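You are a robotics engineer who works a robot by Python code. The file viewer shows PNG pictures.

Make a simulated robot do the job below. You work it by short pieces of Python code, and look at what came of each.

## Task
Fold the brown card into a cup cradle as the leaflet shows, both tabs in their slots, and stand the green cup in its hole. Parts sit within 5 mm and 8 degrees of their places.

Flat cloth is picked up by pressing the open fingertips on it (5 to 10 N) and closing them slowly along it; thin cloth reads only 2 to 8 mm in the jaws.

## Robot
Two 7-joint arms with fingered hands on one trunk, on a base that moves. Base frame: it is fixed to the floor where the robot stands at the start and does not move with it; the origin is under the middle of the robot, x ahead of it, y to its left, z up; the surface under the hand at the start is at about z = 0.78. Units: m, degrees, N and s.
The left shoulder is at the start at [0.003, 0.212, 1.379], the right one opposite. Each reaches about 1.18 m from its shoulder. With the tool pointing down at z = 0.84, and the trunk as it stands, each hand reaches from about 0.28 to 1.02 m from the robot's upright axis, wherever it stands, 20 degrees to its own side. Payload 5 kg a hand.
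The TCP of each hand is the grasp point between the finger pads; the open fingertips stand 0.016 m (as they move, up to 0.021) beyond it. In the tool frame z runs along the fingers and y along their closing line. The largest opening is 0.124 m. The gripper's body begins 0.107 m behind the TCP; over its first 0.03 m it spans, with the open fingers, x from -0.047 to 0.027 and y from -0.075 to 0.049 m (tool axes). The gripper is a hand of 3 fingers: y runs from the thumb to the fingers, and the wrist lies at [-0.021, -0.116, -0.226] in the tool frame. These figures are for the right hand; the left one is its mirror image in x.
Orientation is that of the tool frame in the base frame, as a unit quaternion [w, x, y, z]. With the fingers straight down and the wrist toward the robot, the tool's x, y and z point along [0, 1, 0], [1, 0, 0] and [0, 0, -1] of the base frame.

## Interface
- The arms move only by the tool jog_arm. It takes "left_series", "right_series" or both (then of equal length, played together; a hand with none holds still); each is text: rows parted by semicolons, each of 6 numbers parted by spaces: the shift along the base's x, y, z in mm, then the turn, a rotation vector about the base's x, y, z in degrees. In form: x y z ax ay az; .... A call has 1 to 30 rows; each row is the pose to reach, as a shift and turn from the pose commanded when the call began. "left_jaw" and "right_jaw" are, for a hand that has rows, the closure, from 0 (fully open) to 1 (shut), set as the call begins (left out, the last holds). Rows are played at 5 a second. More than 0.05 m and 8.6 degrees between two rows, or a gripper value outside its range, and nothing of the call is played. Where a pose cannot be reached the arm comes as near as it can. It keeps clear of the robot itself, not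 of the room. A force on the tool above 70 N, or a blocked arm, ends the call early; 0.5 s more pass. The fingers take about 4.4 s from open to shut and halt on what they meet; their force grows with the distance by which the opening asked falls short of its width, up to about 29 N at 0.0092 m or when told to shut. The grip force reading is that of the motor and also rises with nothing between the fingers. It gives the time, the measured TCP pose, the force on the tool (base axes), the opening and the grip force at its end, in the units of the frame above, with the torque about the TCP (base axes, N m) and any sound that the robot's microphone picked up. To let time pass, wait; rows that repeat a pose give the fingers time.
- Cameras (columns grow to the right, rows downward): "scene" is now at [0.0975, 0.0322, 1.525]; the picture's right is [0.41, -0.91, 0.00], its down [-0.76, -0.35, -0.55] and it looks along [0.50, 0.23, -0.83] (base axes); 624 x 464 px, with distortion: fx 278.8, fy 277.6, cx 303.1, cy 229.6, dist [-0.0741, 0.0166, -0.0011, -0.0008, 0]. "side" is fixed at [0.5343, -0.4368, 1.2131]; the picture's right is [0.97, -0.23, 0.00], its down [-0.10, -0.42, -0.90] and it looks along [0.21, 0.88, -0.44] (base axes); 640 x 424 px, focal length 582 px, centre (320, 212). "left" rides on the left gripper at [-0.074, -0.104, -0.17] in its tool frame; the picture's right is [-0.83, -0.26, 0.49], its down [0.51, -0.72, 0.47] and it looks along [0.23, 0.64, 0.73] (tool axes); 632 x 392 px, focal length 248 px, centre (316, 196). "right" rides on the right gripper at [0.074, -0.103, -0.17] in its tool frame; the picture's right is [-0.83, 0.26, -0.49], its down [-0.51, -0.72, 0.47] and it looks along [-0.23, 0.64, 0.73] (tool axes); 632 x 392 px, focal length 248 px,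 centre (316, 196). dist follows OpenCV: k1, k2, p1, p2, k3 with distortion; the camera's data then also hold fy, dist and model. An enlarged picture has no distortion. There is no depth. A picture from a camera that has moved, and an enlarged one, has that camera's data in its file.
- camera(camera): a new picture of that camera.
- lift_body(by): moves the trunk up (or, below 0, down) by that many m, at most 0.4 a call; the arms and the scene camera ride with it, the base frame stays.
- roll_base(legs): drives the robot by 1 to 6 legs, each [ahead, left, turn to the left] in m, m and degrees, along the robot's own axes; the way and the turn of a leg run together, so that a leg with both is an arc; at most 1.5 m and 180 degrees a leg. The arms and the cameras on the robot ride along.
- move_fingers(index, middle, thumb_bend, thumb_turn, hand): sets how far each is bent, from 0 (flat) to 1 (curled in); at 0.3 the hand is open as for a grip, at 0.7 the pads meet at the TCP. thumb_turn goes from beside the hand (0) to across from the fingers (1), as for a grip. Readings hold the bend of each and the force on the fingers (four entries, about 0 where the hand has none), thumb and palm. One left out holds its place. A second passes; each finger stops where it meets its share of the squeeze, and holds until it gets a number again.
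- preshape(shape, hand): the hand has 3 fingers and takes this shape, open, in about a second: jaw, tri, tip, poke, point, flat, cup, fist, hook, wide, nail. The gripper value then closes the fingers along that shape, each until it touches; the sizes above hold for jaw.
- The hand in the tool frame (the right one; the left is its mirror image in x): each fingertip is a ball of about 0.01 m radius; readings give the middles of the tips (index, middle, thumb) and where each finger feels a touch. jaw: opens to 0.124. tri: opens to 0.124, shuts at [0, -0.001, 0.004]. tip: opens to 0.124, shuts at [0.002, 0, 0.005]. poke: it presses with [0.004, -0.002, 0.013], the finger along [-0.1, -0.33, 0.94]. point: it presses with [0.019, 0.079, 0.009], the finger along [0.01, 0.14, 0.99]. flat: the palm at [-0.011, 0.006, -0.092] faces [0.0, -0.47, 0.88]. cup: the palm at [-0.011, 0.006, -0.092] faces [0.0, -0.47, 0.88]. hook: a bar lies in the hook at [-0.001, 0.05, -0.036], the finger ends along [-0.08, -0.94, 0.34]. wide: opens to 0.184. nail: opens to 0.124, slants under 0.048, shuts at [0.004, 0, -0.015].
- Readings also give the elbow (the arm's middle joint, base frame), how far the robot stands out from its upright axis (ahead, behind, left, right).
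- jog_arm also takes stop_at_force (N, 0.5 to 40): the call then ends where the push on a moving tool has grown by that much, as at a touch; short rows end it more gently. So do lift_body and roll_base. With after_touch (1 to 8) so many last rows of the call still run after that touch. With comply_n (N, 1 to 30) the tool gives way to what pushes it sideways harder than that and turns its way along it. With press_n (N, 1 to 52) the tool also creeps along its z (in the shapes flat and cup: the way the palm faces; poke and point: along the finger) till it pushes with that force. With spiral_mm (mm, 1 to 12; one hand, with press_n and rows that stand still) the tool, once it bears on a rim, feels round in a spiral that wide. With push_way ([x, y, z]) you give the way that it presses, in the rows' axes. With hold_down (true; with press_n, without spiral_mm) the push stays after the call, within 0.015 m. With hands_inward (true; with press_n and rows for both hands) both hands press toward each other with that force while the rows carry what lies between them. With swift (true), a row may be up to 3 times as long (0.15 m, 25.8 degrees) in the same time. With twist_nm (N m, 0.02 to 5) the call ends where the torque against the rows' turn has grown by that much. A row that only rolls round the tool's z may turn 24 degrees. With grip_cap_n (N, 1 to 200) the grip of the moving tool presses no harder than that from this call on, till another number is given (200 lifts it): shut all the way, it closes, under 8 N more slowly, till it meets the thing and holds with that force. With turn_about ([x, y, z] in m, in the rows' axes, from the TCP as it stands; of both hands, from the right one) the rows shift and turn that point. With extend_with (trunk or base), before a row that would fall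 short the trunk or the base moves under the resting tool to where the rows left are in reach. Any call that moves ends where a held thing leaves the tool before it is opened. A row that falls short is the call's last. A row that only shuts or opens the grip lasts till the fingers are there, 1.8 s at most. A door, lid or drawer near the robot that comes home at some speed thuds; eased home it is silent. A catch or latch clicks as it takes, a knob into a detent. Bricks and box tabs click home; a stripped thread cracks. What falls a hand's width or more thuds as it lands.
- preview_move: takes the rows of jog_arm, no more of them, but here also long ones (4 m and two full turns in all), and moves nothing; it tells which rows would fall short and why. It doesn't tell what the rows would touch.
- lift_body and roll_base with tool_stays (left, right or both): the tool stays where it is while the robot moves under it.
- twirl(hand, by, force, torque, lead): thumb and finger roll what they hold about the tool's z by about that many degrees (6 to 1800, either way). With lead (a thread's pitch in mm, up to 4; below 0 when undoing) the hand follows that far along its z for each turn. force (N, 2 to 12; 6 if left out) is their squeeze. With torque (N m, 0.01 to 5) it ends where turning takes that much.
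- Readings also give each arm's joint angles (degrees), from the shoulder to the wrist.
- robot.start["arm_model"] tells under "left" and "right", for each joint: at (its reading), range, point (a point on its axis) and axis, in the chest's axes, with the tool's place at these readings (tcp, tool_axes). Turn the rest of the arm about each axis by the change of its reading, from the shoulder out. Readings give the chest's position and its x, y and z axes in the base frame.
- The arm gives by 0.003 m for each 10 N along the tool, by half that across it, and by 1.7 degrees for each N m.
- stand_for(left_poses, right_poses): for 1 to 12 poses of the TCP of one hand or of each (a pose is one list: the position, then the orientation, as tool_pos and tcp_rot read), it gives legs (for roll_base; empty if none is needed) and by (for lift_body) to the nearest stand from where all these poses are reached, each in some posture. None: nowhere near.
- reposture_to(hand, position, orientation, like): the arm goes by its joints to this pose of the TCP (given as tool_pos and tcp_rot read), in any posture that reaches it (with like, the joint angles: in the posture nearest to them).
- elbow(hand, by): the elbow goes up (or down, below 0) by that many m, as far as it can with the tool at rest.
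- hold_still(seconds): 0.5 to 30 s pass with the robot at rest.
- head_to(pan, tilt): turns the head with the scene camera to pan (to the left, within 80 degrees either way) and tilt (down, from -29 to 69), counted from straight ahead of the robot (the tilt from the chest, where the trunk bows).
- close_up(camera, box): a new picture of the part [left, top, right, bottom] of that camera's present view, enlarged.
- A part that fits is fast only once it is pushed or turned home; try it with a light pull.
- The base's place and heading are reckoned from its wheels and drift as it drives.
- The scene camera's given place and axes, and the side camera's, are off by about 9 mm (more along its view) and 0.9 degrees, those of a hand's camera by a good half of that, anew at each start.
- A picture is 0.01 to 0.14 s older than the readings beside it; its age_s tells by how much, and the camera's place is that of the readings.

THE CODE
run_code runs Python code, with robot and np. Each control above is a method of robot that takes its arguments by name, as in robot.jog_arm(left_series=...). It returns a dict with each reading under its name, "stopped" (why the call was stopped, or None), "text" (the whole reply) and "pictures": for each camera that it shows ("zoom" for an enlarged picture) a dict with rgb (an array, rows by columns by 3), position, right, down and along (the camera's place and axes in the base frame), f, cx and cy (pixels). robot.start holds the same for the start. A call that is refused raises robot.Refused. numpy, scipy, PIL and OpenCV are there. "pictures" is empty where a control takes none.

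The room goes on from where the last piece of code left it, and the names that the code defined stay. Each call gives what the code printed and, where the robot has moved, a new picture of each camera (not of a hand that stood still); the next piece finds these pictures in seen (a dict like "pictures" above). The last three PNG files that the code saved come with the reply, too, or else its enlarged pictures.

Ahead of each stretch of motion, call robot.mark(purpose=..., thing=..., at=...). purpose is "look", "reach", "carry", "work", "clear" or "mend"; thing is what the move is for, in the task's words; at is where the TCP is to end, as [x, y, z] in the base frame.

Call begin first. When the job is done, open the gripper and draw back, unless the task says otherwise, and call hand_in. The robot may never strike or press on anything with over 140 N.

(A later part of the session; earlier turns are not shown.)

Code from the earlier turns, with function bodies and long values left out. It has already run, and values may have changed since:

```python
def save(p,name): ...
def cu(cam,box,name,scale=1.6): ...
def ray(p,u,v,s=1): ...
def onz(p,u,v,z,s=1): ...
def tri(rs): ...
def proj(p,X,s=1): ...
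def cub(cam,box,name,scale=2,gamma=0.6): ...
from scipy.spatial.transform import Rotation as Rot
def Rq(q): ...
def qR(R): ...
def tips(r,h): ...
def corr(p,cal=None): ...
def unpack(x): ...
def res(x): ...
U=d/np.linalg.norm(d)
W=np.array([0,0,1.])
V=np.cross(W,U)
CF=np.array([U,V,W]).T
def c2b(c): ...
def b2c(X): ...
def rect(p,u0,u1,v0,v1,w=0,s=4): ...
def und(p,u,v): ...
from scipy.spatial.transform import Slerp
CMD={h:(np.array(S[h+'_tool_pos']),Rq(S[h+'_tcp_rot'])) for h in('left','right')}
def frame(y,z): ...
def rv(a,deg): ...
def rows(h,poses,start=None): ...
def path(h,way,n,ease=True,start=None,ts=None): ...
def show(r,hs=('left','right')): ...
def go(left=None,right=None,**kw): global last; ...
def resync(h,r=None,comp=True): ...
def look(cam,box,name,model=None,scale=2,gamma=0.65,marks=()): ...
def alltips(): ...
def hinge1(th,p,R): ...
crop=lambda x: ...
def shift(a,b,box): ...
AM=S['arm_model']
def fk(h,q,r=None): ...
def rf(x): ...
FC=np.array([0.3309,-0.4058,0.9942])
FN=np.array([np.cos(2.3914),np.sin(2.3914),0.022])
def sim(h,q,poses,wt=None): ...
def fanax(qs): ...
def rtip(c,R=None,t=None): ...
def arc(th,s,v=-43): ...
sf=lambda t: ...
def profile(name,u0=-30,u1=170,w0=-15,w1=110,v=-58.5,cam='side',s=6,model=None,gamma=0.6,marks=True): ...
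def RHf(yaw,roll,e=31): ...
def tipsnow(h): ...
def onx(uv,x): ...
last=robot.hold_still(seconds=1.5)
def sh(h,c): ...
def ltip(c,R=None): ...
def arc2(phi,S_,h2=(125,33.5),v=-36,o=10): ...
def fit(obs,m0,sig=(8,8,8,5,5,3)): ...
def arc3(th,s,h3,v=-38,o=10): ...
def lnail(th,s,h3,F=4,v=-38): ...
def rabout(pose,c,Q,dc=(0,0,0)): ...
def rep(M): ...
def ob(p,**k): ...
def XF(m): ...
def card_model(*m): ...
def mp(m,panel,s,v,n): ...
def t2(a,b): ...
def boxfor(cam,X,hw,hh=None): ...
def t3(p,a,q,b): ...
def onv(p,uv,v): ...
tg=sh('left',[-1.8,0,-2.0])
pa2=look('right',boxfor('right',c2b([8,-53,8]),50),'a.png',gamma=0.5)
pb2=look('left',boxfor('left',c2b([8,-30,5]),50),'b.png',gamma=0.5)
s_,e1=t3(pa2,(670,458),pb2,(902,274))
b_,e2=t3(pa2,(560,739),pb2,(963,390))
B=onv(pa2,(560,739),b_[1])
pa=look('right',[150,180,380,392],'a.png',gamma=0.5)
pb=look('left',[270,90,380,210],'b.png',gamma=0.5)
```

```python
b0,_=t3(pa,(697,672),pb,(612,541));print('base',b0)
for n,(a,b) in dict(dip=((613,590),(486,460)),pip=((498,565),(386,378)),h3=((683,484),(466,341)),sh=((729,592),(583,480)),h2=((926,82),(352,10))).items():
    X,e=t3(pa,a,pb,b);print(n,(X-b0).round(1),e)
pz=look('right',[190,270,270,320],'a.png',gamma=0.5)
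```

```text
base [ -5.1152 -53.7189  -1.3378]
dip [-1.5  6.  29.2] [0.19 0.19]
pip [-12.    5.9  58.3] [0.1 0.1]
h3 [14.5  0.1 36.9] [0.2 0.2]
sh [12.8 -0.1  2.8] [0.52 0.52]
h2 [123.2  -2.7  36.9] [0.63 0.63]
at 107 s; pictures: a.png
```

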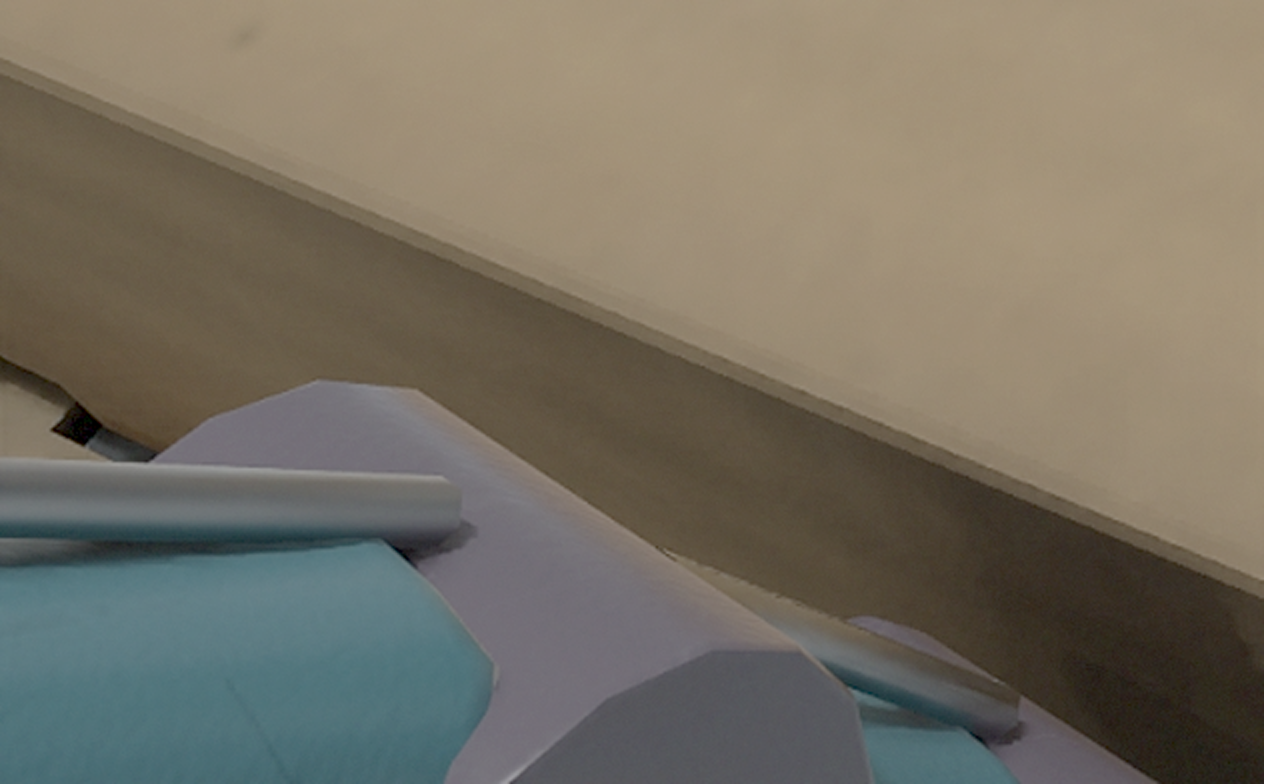

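```python
c=b2c(CMD['left'][0]+CMD['left'][1]@np.array([-0.0183,0.0784,-0.0004]));print(c)
L=[rabout(CMD['left'],c,rv(V,12*s),(-0.9*min(1,1.6*s),0,0)) for s in (0.1,0.28,0.5,0.72,0.9,1)]
pv=robot.preview_move(left_series=rows('left',L));print(pv['text'])
print([(j['range']) for j in robot.start['arm_model']['left']['joints']] if 'joints' in robot.start['arm_model']['left'] else robot.start['arm_model']['left'].keys())
```

```text
[ -4.6323 -35.95     7.4625]
every row is in reach
left fingertips at the last pose, as now bent (base frame): [[0.427, 0.32, 0.79], [0.351, 0.34, 0.876], [0.394, 0.31, 0.829]]
dict_keys(['at', 'range', 'point', 'axis', 'slides', 'tcp', 'tool_axes'])
at 107 s; pictures: scene, side
```

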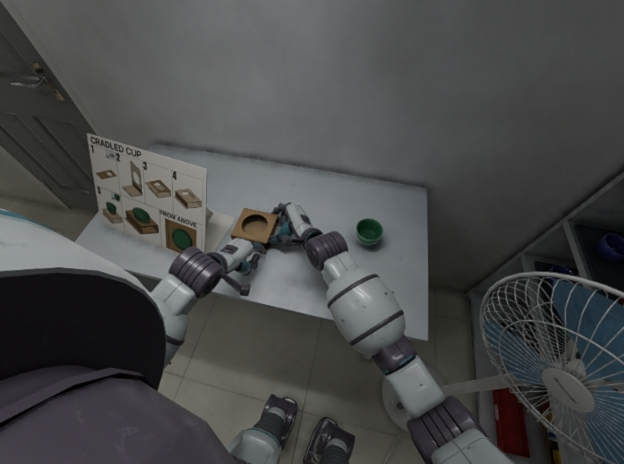

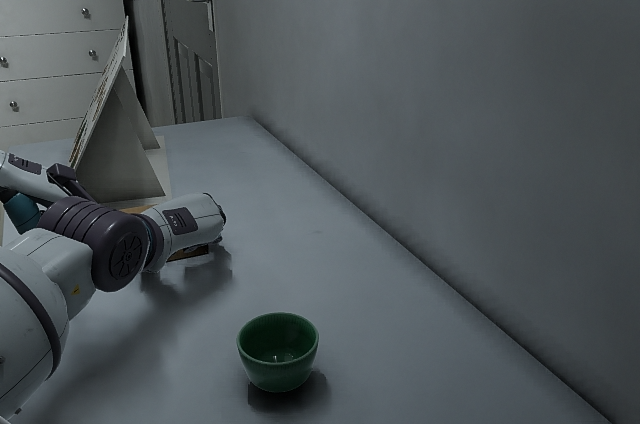

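```python
L=[rabout(CMD['left'],c,rv(V,12*s),(-0.9*s,0,-1.0*min(1,2*s))) for s in (0.08,0.22,0.4,0.6,0.78,0.92,1)]
print(np.round(sim('left',last['left_joint angles'],L)[-1]),AM['left']['range'])
robot.mark(purpose='work',thing='brown card: tabs down into their slots',at=L[-1][0].tolist())
r=go(left=L)
pa2=look('right',boxfor('right',c2b([8,-53,12]),60),'a.png',gamma=0.5)
pb2=look('left',boxfor('left',c2b([8,-30,5]),50),'b.png',gamma=0.5)
```

```text
[-19.  26.   5. 131.  16. -81.  24.] [[-66.0, 170.0], [-23.0, 147.0], [-147.0, 147.0], [2.0, 144.0], [-164.0, 164.0], [-115.0, 115.0], [-172.0, 172.0]]
t 108.5 stopped None {'left_touch': [[-0.0186, 0.0847, -0.0211], None, None], 'right_touch': [[0.0015, 0.0391, 0.0042], None, [-0.0026, -0.042, 0.0145]], "left joints allow a turn about the tool's z of": [240.0, -70.0], 'heard': 'click, click'}
left tcp [-81.4 -16.5  24.3] cmd [-82.3 -17.6  22.4] rot err [-0.3 -1.3 -0.5] F [-2.5 -0.   4.2] open 0.1192 grip 0.1 ff [7.9, 0.1, 0.0, 0.1, 0.1, 0.1] bend [0.28, 1.0, 0.99, 0.87]
   tips [[-6.4, -36.7, 11.2], [-77.0, -2.2, 94.9], [-39.4, -40.2, 49.4]] elbow [-560.  169.  196.] q [-19.6, 26.0, 5.0, 131.4, 16.1, -79.0, 23.5]
right tcp [ 79.3 -46.6  19.8] cmd [ 78.1 -47.3  16.8] rot err [0.3 0.4 0. ] F [ 4.2 -0.3  8.3] open 0.0682 grip 0.6 ff [2.9, 0.0, 0.1, 0.1, 8.6, 0.1] bend [0.45, 0.94, 0.51, 1.0]
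   tips [[126.4, -37.2, 23.7], [76.9, -98.5, 52.1], [40.3, -46.1, 15.7]] elbow [-368. -531.  147.] q [23.1, 5.6, -53.4, 88.9, 23.2, -32.2, 43.7]
at 108 s; pictures: scene, left, side, a.png, b.png
```

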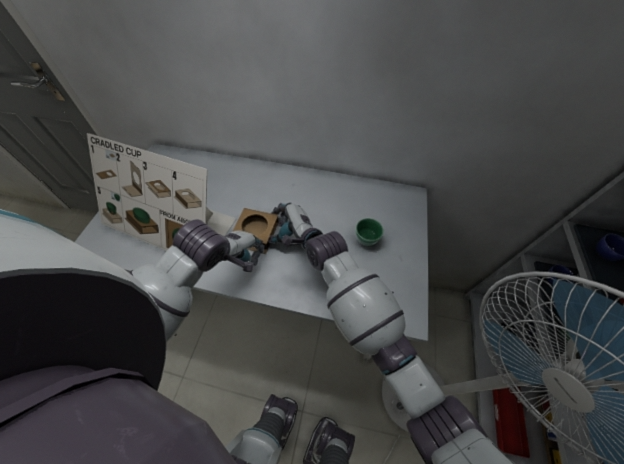

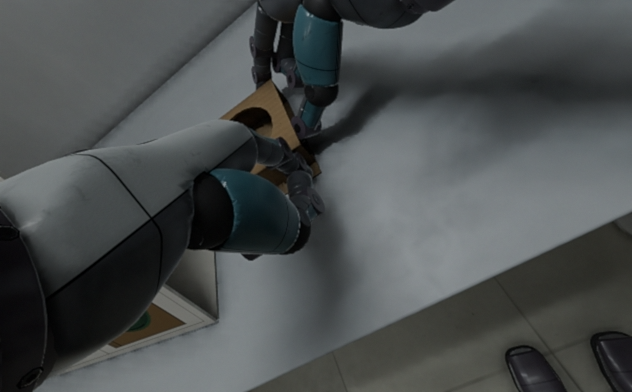

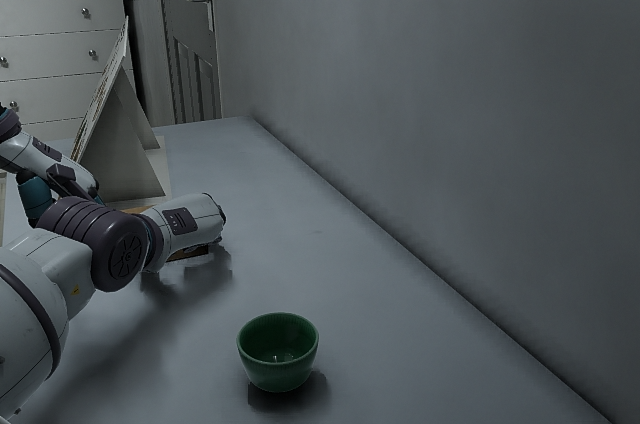

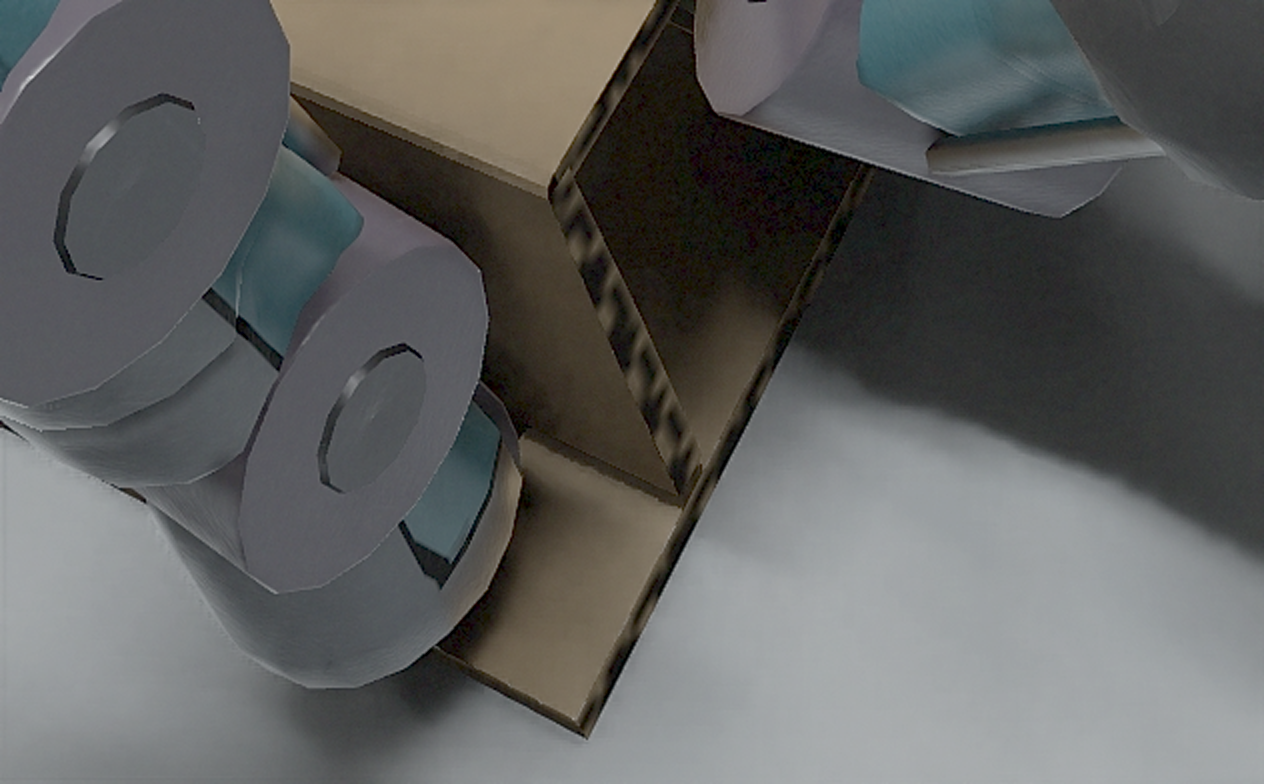

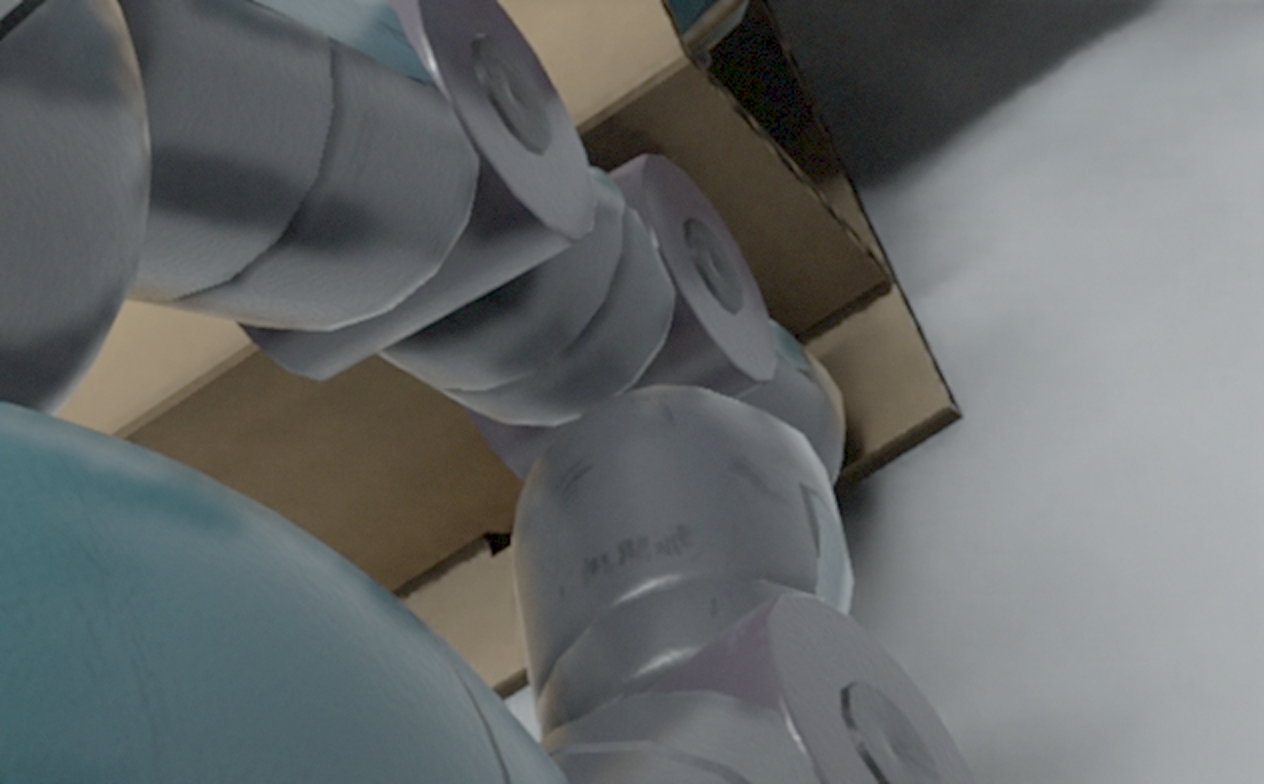

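```python
s_,e1=t3(pa2,(680,497),pb2,(886,279)); b_,e2=t3(pa2,(580,722),pb2,(954,404));h_,e3=t3(pa2,(547,196),pb2,(692,62))
print(s_,e1,b_,e2,s_-b_,h_-b_)
B=onv(pa2,(580,722),b_[1])
for n,uv in dict(sh=(680,497),shin=(703,460),h3=(547,196),bbot=(587,738)).items(): print(n,(onv(pa2,uv,b_[1]-0.1)-B).round(1))
for n,(a,b) in dict(dip=((372,418),(713,265)),pip=((130,186),(512,93))).items():
    X,e=t3(pa2,a,pb2,b);print(n,(X-b_).round(1),e)
print(last['text'])
pa=look('right',[150,180,380,392],'a.png',gamma=0.5)
```

```text
[  7.6429 -52.9705  -0.0419] [0.24 0.24] [ -5.6841 -52.9867  -1.7959] [0.09 0.09] [13.3269  0.0162  1.7539] [14.6403 -0.1643 36.0499]
sh [13.3 -0.1  1.7]
shin [16.  -0.1  1.1]
h3 [14.7 -0.1 35.8]
bbot [-0.2 -0.1 -1.7]
dip [ 2.4  6.5 29.3] [0.33 0.33]
pip [-1.4  6.5 60.7] [0.48 0.48]
clock: 108.5
left_tool_pos: [0.348, 0.3269, 0.806]
left_tcp_rot: [-0.058, 0.642, 0.761, -0.073]
left_force: [-2.5, -0.5, 4.2]
left_ft_torque: [0.05, -0.45, -0.02]
left_opening: 0.1192
left_grip_force: 0.1
left_shape: point
left_bend: [0.28, 1.0, 0.99, 0.87]
left_finger forces: [7.9, 0.1, 0.0, 0.1, 0.1, 0.1]
left_fingertips: [[-0.0195, 0.0764, -0.0009], [0.014, -0.0089, -0.0702], [-0.0235, 0.0369, -0.0323]]
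left_touch: [[-0.0186, 0.0847, -0.0211], -, -]
left_joint angles: [-19.6, 26.0, 5.0, 131.4, 16.1, -79.0, 23.5]
left_elbow: [-0.1558, 0.4249, 0.9773]
right_tool_pos: [0.5115, 0.3257, 0.8015]
right_tcp_rot: [-0.26, 0.518, 0.764, 0.285]
right_force: [4.2, 0.5, 8.3]
right_ft_torque: [-0.03, 0.33, -0.03]
right_opening: 0.0682
right_grip_force: 0.6
right_shape: tip
right_bend: [0.45, 0.94, 0.51, 1.0]
right_finger forces: [2.9, 0.0, 0.1, 0.1, 8.6, 0.1]
right_fingertips: [[-0.0007, 0.0479, 0.0051], [-0.013, -0.0037, -0.0596], [0.0057, -0.0387, 0.0023]]
right_touch: [[0.0015, 0.0391, 0.0042], -, [-0.0026, -0.042, 0.0145]]
right_joint angles: [23.1, 5.6, -53.4, 88.9, 23.2, -32.2, 43.7]
right_elbow: [0.1574, -0.23, 0.9291]
left joints allow a turn about the tool's z of: [240.0, -70.0]
trunk travel left (down, up): [-0.564, 0.0]
robot x, y, heading: [0.0004, -0.003, -0.2]
stands out: [0.583, 0.26, 0.507, 0.314]
chest position: [-0.0181, -0.0001, 1.382]
chest axes: [[0.9935, 0.0, -0.1138], [0.0, 1.0, 0.0004], [0.1138, -0.0004, 0.9935]]
head pan, tilt: [24.5, 56.5]
heard: click, click
at 108 s; pictures: a.png
```

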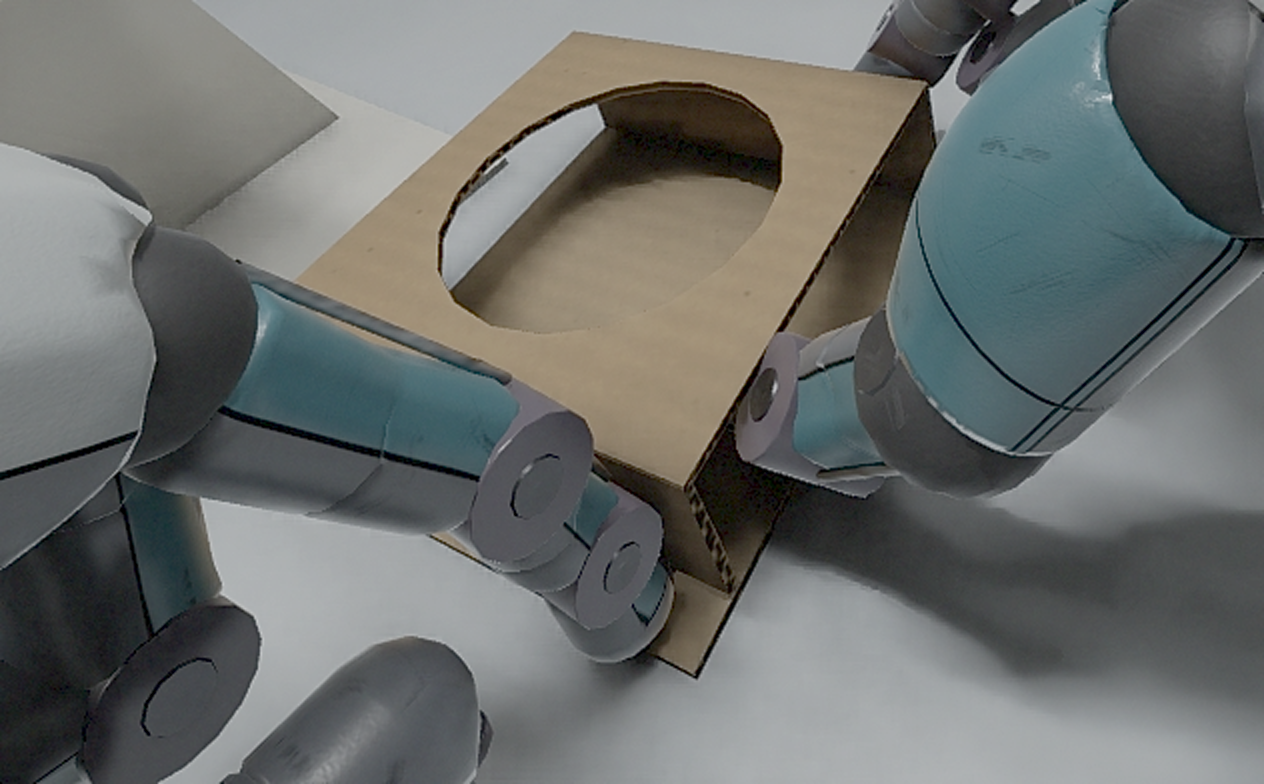

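```python
L=[sh('left',[-1.5,0,0.3]),sh('left',[-3.5,0,1.3]),sh('left',[-5.5,0,3.0]),sh('left',[-7.5,0,6.0])]
robot.mark(purpose='reach',thing='brown card: top edge over the tabs',at=L[-1][0].tolist())
r=go(left=L)
pa2=look('right',boxfor('right',c2b([8,-53,12]),60),'a.png',gamma=0.5)
pb2=look('left',boxfor('left',c2b([8,-30,5]),50),'b.png',gamma=0.5)
```

```text
t 109.8 stopped None {'right_touch': [[0.0026, 0.0393, 0.005], None, [-0.0021, -0.0424, 0.0151]], "left joints allow a turn about the tool's z of": [240.0, -70.0]}
left tcp [-88.7 -18.6  28.2] cmd [-89.8 -17.6  28.4] rot err [-0.1 -0.6 -0.2] F [-0.  -0.1  0.4] open 0.0 grip 0.1 ff [0.0, 0.0, 0.0, 0.1, 0.1, 0.0] bend [0.28, 1.0, 0.99, 0.87]
   tips [[-12.1, -38.2, 13.6], [-83.5, -4.5, 98.8], [-46.3, -42.3, 52.7]] elbow [-562.  170.  199.] q [-20.0, 26.1, 5.1, 132.2, 16.3, -80.2, 23.7]
right tcp [ 79.  -46.4  19.8] cmd [ 78.1 -47.3  16.8] rot err [0.2 0.3 0.2] F [ 1.7 -0.   8.8] open 0.0683 grip 0.9 ff [2.1, 0.1, 0.0, 0.0, 8.6, 0.0] bend [0.45, 0.94, 0.5, 1.0]
   tips [[125.0, -36.4, 24.5], [76.8, -98.1, 52.2], [38.4, -46.1, 14.4]] elbow [-368. -531.  147.] q [23.1, 5.6, -53.4, 89.0, 23.2, -32.2, 43.7]
at 110 s; pictures: scene, left, side, a.png, b.png
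```

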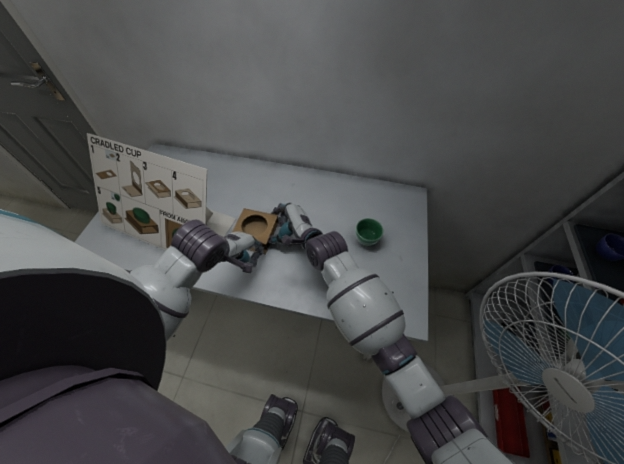

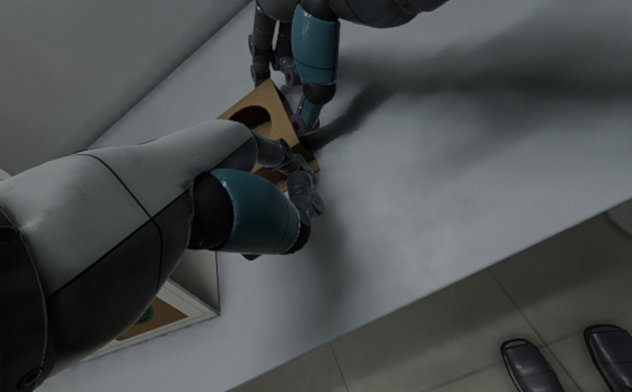

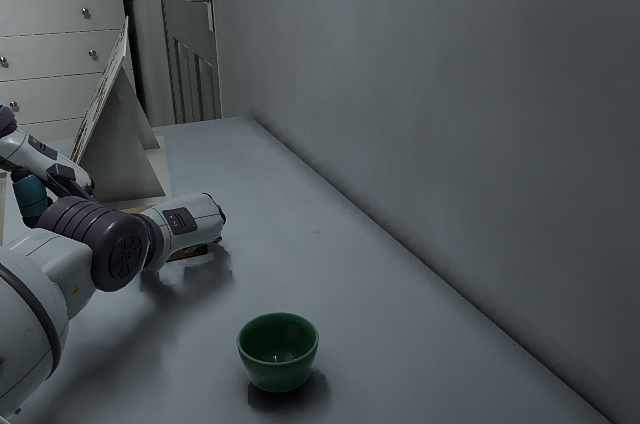

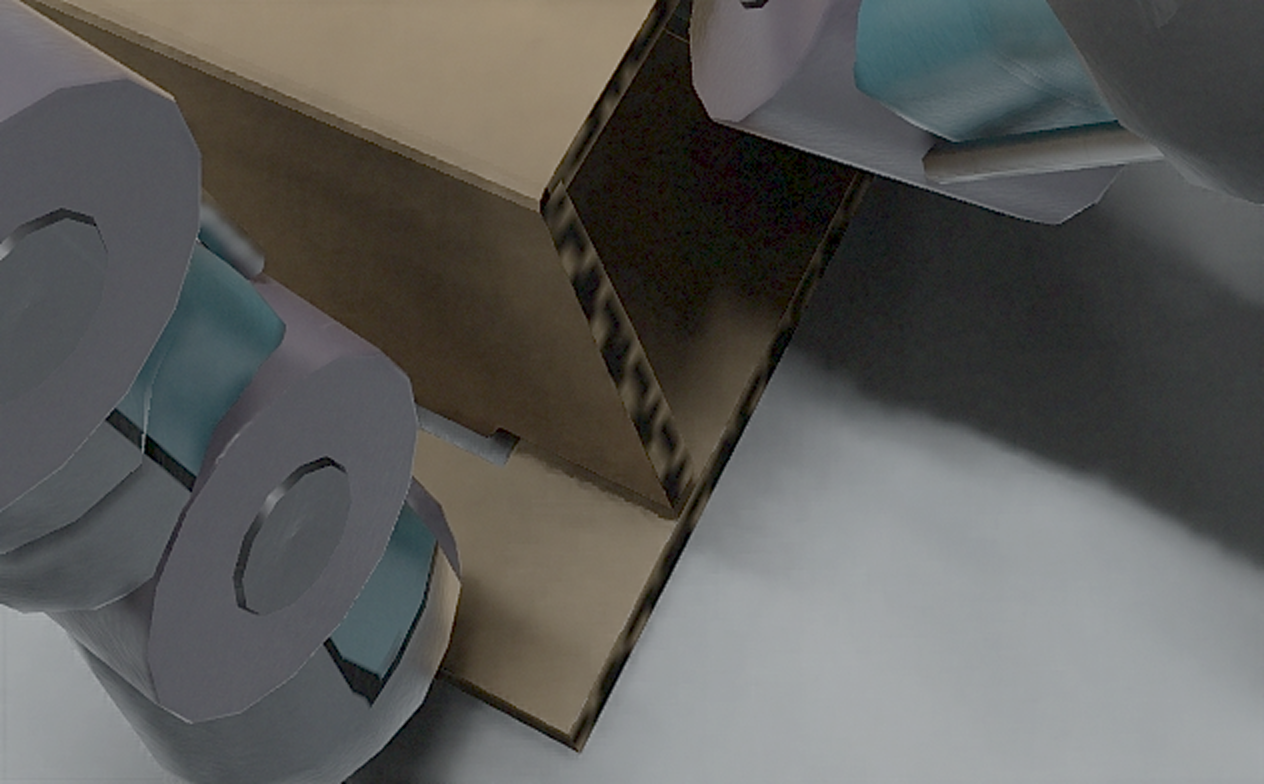

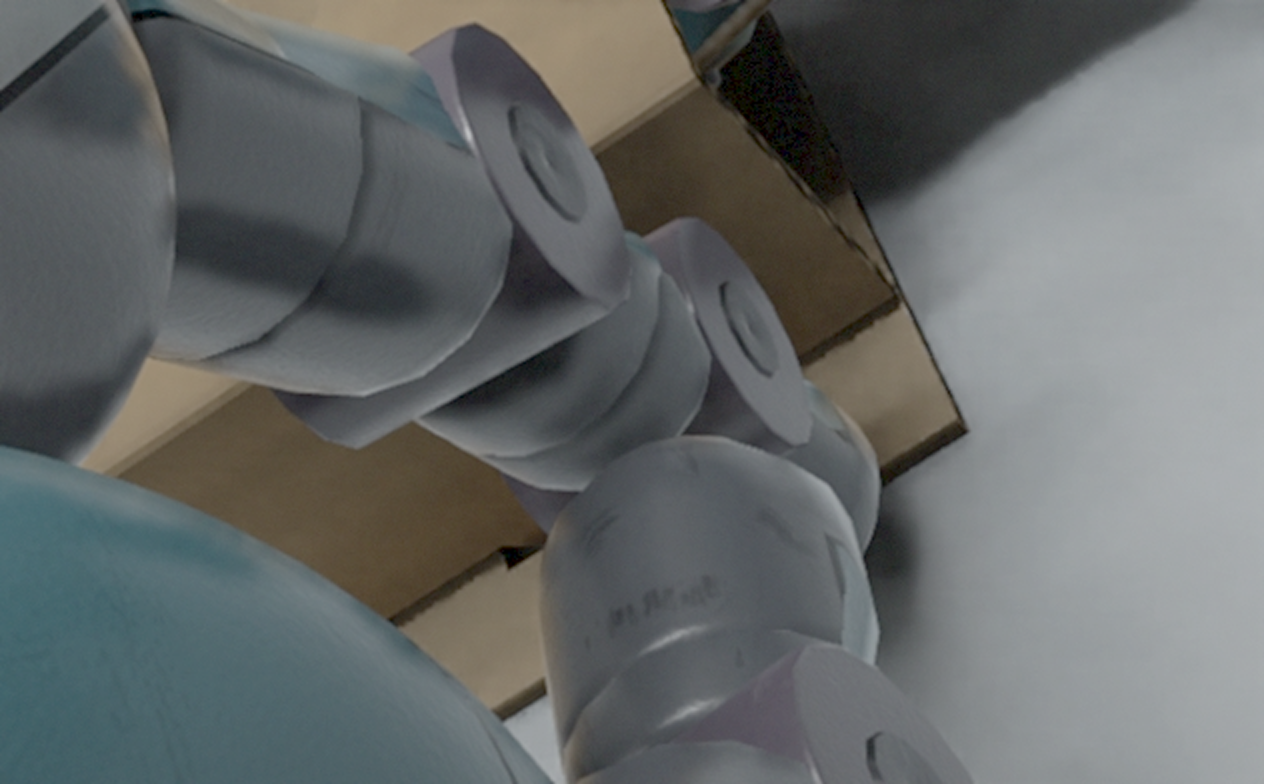

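```python
TL=np.array([-0.0183,0.0784,-0.0004]);R12=CMD['left'][1]
def lt(c,R=R12): return (c2b(c)-R@TL,R)
print(b2c(CMD['left'][0]+R12@TL))
L=path('left',[lt([-12,-29,42]),lt([-1,-12,57]),lt([9.5,1,55]),lt([10.5,2,48])],8)+[lt([10.5,2,44]),lt([10.5,2,41.5]),lt([10.5,2,40.5])]
print(robot.preview_move(left_series=rows('left',L))['text'])
robot.mark(purpose='work',thing='brown card: press the tabs home',at=L[-1][0].tolist())
r=go(left=L)
pa2=look('right',boxfor('right',c2b([8,-53,12]),60),'a.png',gamma=0.5)
pa=look('right',[150,180,380,392],'b.png',gamma=0.5)
```

```text
[-13.0323 -35.95    12.4625]
every row is in reach
left fingertips at the last pose, as now bent (base frame): [[0.436, 0.36, 0.823], [0.36, 0.38, 0.909], [0.403, 0.35, 0.862]]
t 112.5 stopped None {'left_touch': [[-0.0148, 0.086, 0.0068], None, None], 'right_touch': [[0.0018, 0.0395, 0.0052], None, [-0.0017, -0.0418, 0.0147]], "left joints allow a turn about the tool's z of": [230.0, -70.0]}
left tcp [-65.1  19.1  60.3] cmd [-66.3  20.3  56.4] rot err [-0.4 -1.4 -0.2] F [-1.4 -0.3  6.4] open 0.1193 grip 0.1 ff [7.1, 0.0, 0.0, 0.0, 0.0, 0.0] bend [0.28, 1.0, 0.99, 0.87]
   tips [[10.7, 0.6, 46.6], [-60.8, 33.5, 130.9], [-23.0, -4.4, 85.4]] elbow [-543.  192.  209.] q [-18.8, 29.2, 10.6, 132.2, 22.7, -81.5, 21.9]
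right tcp [ 78.9 -48.3  20.7] cmd [ 78.1 -47.3  16.8] rot err [0.3 0.3 0.1] F [ 3.3 -0.4  9.1] open 0.0678 grip 0.9 ff [2.4, 0.0, 0.0, 0.0, 9.1, 0.0] bend [0.45, 0.94, 0.5, 1.0]
   tips [[124.9, -38.5, 25.5], [76.5, -100.1, 53.0], [38.3, -47.9, 15.3]] elbow [-368. -528.  147.] q [23.1, 5.6, -53.4, 88.9, 23.2, -32.1, 43.7]
at 112 s; pictures: scene, left, side, a.png, b.png
```

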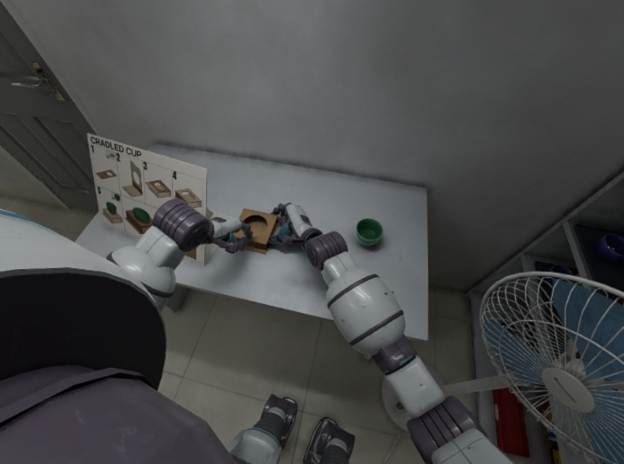

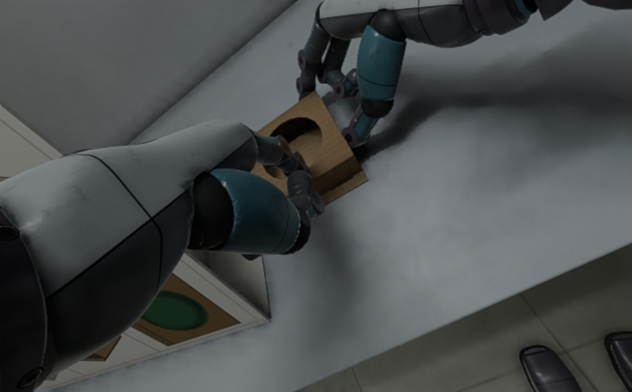

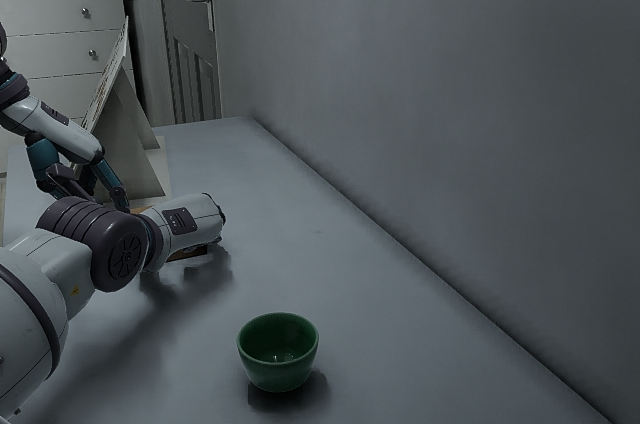

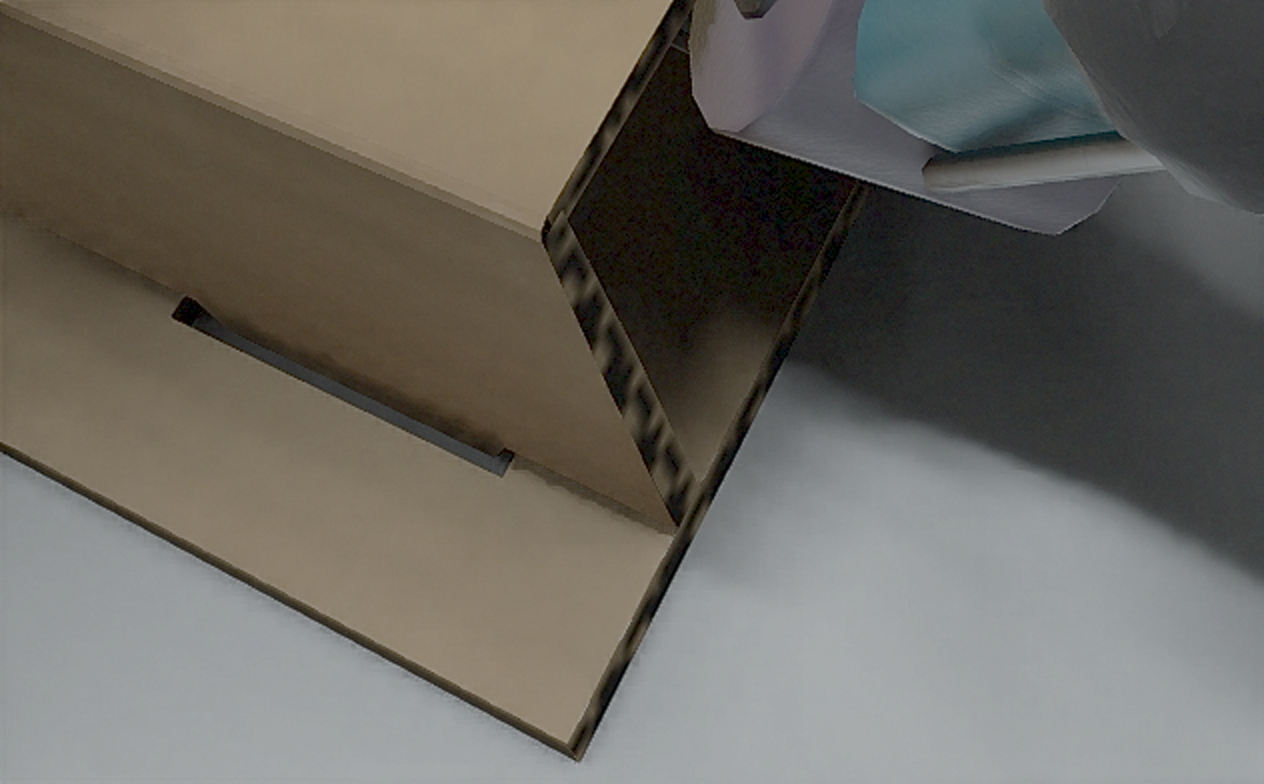

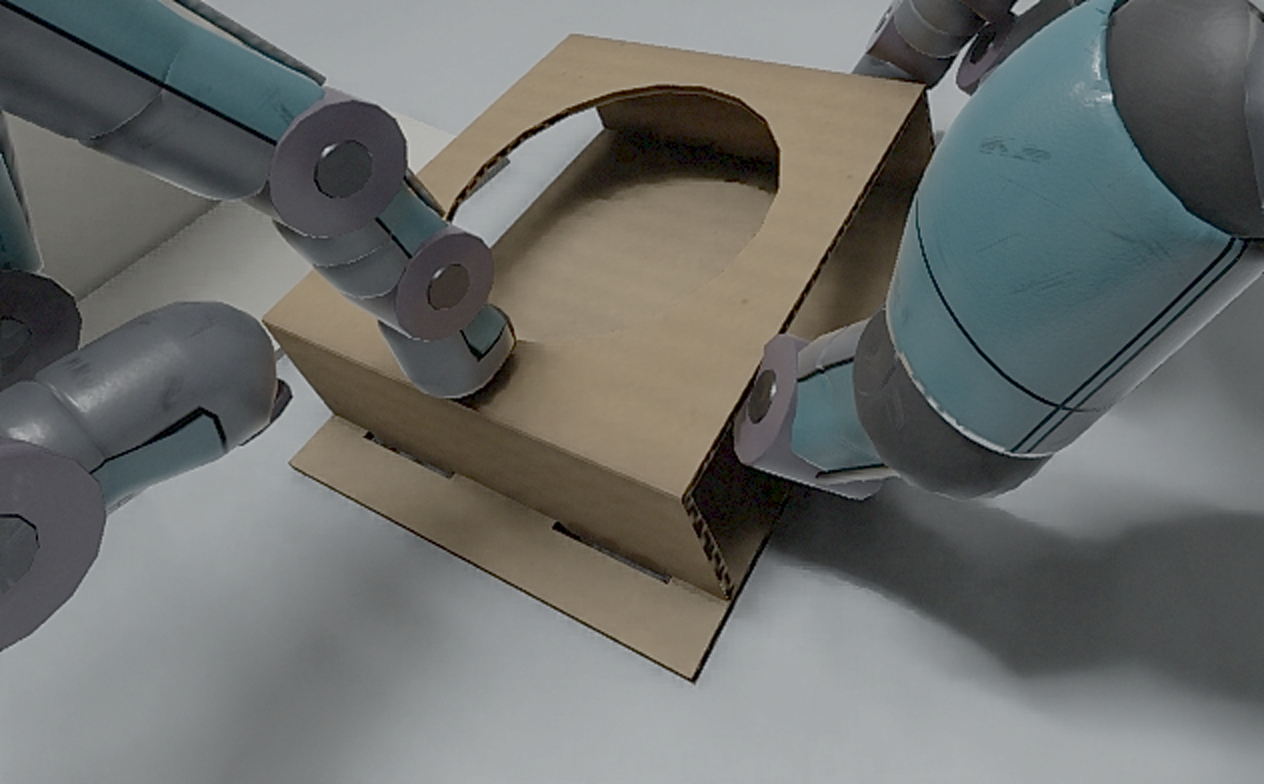

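```python
print(FC,FN,fanax([last['right_joint angles']]),'start',fanax([robot.start['right_joint angles']]),robot.start['right_tool_pos'],robot.start['right_tcp_rot'],robot.start['right_joint angles'],robot.start['right_elbow'])
print((CF.T@CMD['right'][1]).round(2))
cupc=np.array([122.7,-343.8,54.9])
for yaw in (-30,-10,10,30,50):
  for tilt in (0,12):
    R=rv(W,yaw)@rv(U,tilt)@frame(U,-W)
    P=path('right',[sh('right',[10,-35,30]),(c2b(cupc+[0,40,70]),R),(c2b(cupc+[0,0,-3]),R)],20)
    qs=sim('right',last['right_joint angles'],P)
    out=[]
    for dy in (0,20,40):
        R2=rv(W,dy)@R
        P2=path('right',[(c2b(cupc+[0,0,50]),R),(c2b([63,3,105]),R2),(c2b([63,3,55]),R2)],20,start=P[-1])
        q2=sim('right',qs[-1],P2);out.append(fanax(q2).min())
    print(yaw,tilt,'z',(CF.T@R[:,2]).round(2),fanax(qs).min(),qs[-1].round(),fk('right',qs[-1])[0][3][0].round(3),out)
ps=look('side',[215,295,345,410],'a.png',gamma=0.6)
pc=look('scene',[345,210,395,255],'b.png',gamma=0.6)
```

```text
[ 0.3309 -0.4058  0.9942] [-0.7316  0.6818  0.022 ] [0.244] start [0.122] [0.6909, 0.0979, 1.0288] [0.0, 0.707, 0.707, 0.001] [47.5, 4.3, -42.6, 99.0, 5.8, -98.8, 43.4] [0.3367, -0.2239, 1.0357]
[[-0.21  0.98  0.03]
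 [ 0.69  0.13  0.71]
 [ 0.69  0.17 -0.71]]
-30 0 z [ 0.  0. -1.] 0.199 [ 28.   8. -45. 100. -12. -93.  62.] [ 0.199 -0.254  0.945] [np.float64(0.19), np.float64(0.189), np.float64(0.187)]
-30 12 z [ 0.1   0.18 -0.98] 0.217 [ 23.   9. -39. 104.  -9. -83.  64.] [ 0.158 -0.269  0.93 ] [np.float64(0.209), np.float64(0.207), np.float64(0.204)]
-10 0 z [ 0.  0. -1.] 0.136 [ 32.  16. -50. 103.   1. -83.  51.] [ 0.221 -0.319  0.966] [np.float64(0.128), np.float64(0.127), np.float64(0.125)]
-10 12 z [ 0.04  0.2  -0.98] 0.139 [ 28.  19. -45. 105.   8. -73.  53.] [ 0.193 -0.342  0.959] [np.float64(0.132), np.float64(0.13), np.float64(0.127)]
10 0 z [ 0.  0. -1.] 0.077 [ 37.  23. -55. 103.  16. -71.  38.] [ 0.248 -0.375  1.001] [np.float64(0.069), np.float64(0.068), np.float64(0.066)]
10 12 z [-0.04  0.2  -0.98] 0.07 [ 36.  26. -51. 102.  27. -63.  38.] [ 0.234 -0.397  1.003] [np.float64(0.063), np.float64(0.062), np.float64(0.059)]
30 0 z [ 0.  0. -1.] 0.025 [ 44.  29. -62. 101.  33. -60.  21.] [ 0.28  -0.414  1.045] [np.float64(0.019), np.float64(0.018), np.float64(0.017)]
30 12 z [-0.1   0.18 -0.98] 0.016 [ 45.  30. -60.  97.  49. -54.  17.] [ 0.279 -0.427  1.053] [np.float64(0.011), np.float64(0.011), np.float64(0.01)]
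50 0 z [ 0.  0. -1.] -0.013 [ 53.  31. -70.  96.  54. -51.  -2.] [ 0.316 -0.433  1.092] [np.float64(-0.018), np.float64(-0.018), np.float64(-0.019)]
50 12 z [-0.16  0.13 -0.98] -0.015 [ 53.  31. -68.  90.  71. -52. -10.] [ 0.321 -0.428  1.094] [np.float64(-0.018), np.float64(-0.019), np.float64(-0.019)]
at 112 s; pictures: a.png, b.png
```

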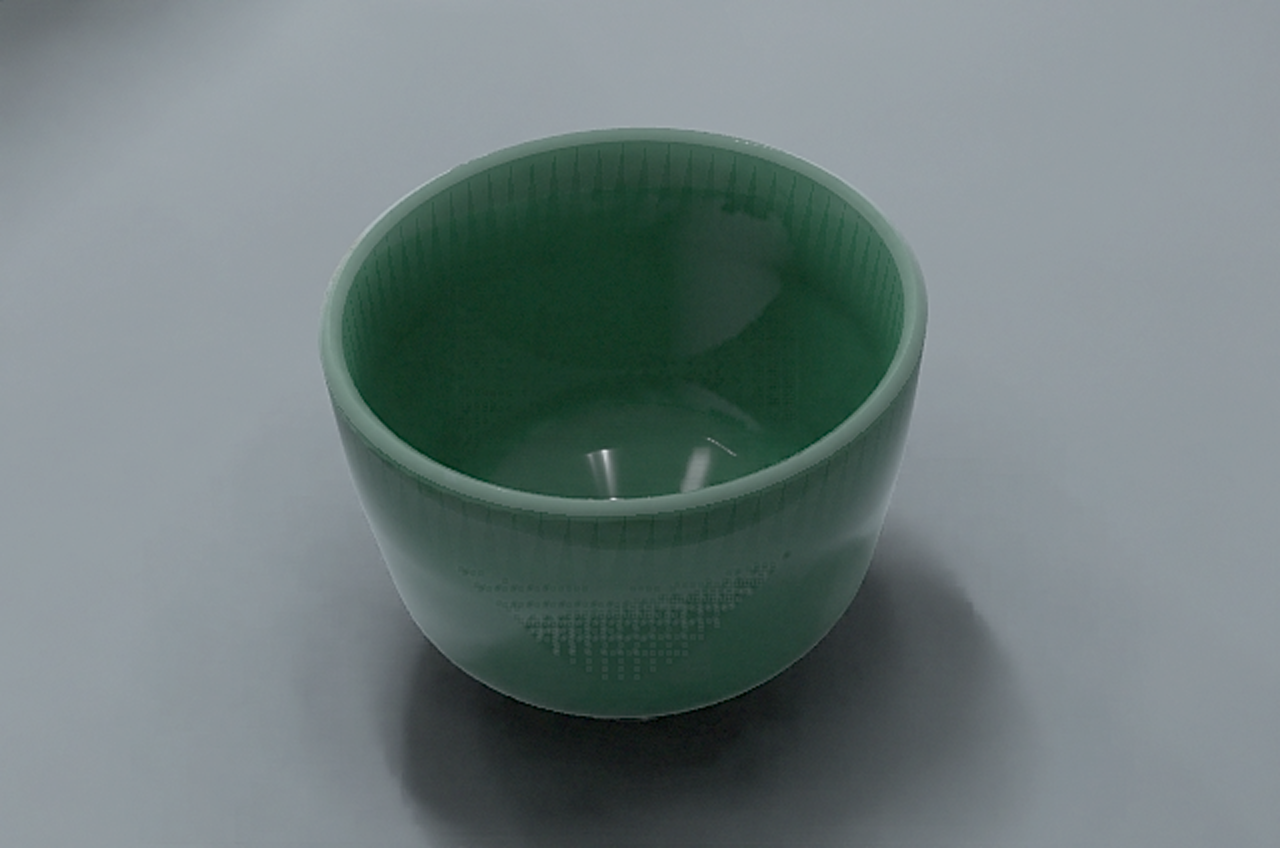

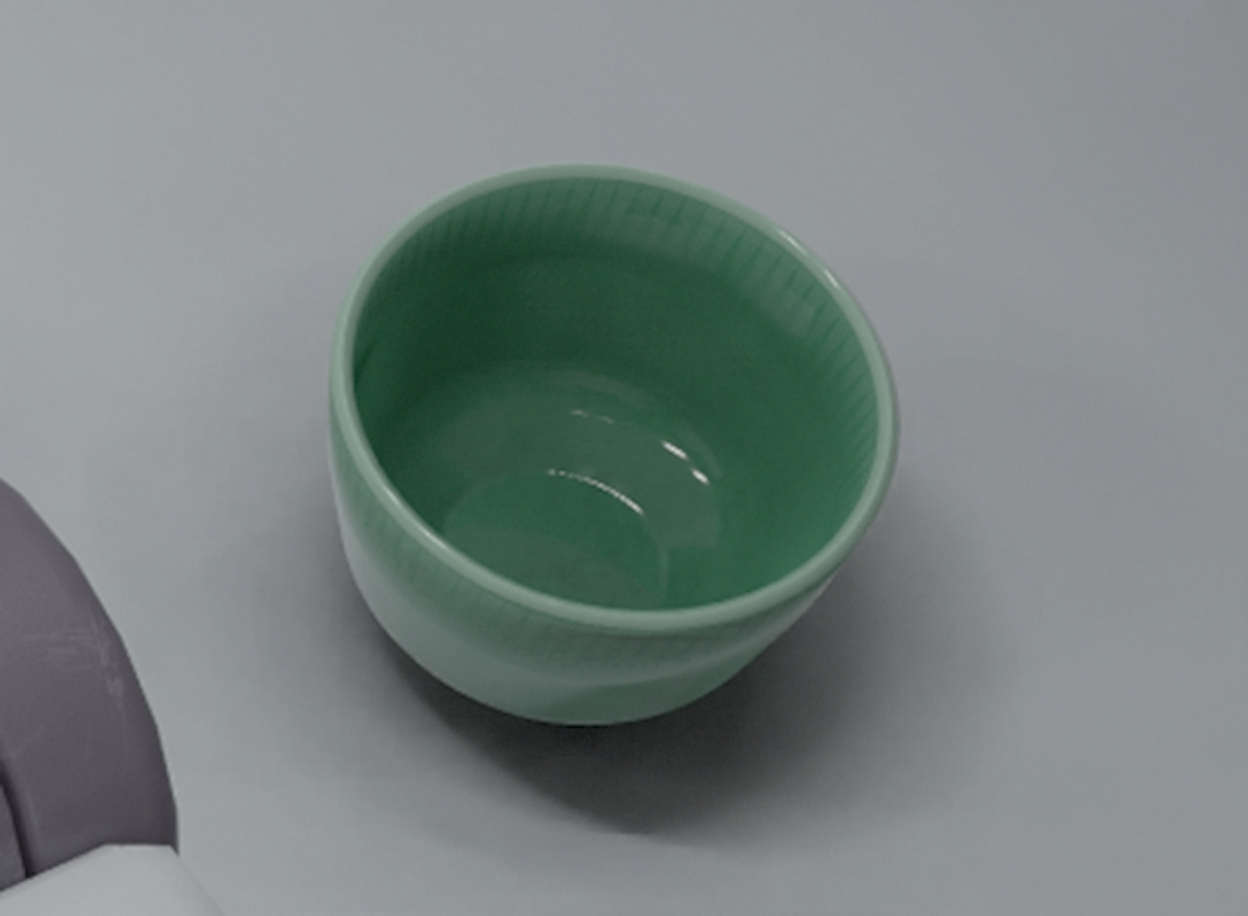

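```python
B=onv(pa2,(573,747),-54)
for n,uv in dict(sh=(677,526),h3=(542,240)).items(): print(n,(onv(pa2,uv,-54.1)-B).round(1))
R0=CMD['right'][1];RG=rv(W,-28)@frame(U,-W)
sl=Slerp([0,1],Rot.from_matrix([R0,RG]))
def rr(c,s): return (sh('right',c)[0],sl(s).as_matrix())
Rr=[rr([2.5,0,1],0),rr([5.5,-2,4.5],0),rr([8.5,-8,9],0),rr([11,-18,16],0),rr([13,-32,25],0.0),rr([16,-52,37],0.03),rr([19,-76,50],0.1),rr([22,-100,62],0.2),rr([25,-120,72],0.3),rr([27,-132,78],0.37)]
L=[lt([9.7,2,40.5]),lt([9,2,40.5]),lt([9,2,40.5]),lt([9,2,40.5]),lt([9,2,41]),lt([9,2,44]),lt([8.5,2,50]),lt([3,2,62]),lt([-12,3,78]),lt([-28,4,90])]
print(fanax(sim('right',last['right_joint angles'],Rr)))
print(robot.preview_move(left_series=rows('left',L),right_series=rows('right',Rr))['text'])
robot.mark(purpose='clear',thing='cup cradle',at=Rr[-1][0].tolist())
r=go(left=L,right=Rr)
ps=profile('a.png',u0=-25,u1=145,w0=-15,w1=60,v=-54.5,s=7)
pc=look('scene',[215,195,305,275],'c.png')
```

```text
sh [13.1 -0.1  0.9]
h3 [14.  -0.1 33.9]
[0.245 0.243 0.237 0.228 0.217 0.211 0.211 0.214 0.216 0.217]
every row is in reach
left fingertips at the last pose, as now bent (base frame): [[0.397, 0.356, 0.872], [0.322, 0.376, 0.958], [0.365, 0.346, 0.912]]
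right fingertips at the last pose, as now bent (base frame): [[0.607, 0.208, 0.874], [0.558, 0.161, 0.92], [0.52, 0.203, 0.873]]
t 114.2 stopped stopped in row 5 (right hand): the held thing left the tool; the commanded pose is now the measured one {"left joints allow a turn about the tool's z of": [230.0, -70.0], "right joints allow a turn about the tool's z of": [160.0, -320.0], 'stopped in row 5 (right hand)': 'the held thing left the tool; the commanded pose is now the measured one'}
left tcp [-65.   19.9  59.7] cmd [-104.8   22.3  105.9] rot err [-0.5 -1.6 -0.3] F [ 0.4 -0.1  0.6] open 0.1193 grip 0.1 ff [0.0, 0.1, 0.0, 0.0, 0.0, 0.0] bend [0.29, 1.0, 0.99, 0.87]
   tips [[9.7, 1.4, 44.9], [-61.1, 34.4, 130.3], [-23.0, -3.6, 85.1]] elbow [-547.  194.  210.] q [-19.0, 29.2, 10.8, 132.5, 22.7, -81.3, 21.9]
right tcp [ 90.6 -68.7  35.1] cmd [ 105.1 -179.3   94.8] rot err [15.7 -6.6 14. ] F [ 0.1 -0.6 -0.7] open 0.0728 grip 0.1 ff [0.0, 0.0, 0.0, 0.0, 0.0, 0.0] bend [0.46, 0.93, 0.47, 1.0]
   tips [[135.9, -58.8, 39.2], [88.6, -118.3, 65.6], [43.9, -73.9, 24.9]] elbow [-357. -550.  152.] q [24.5, 7.6, -52.9, 91.0, 25.3, -33.3, 43.3]
at 114 s; pictures: scene, right, side, a.png, c.png
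```

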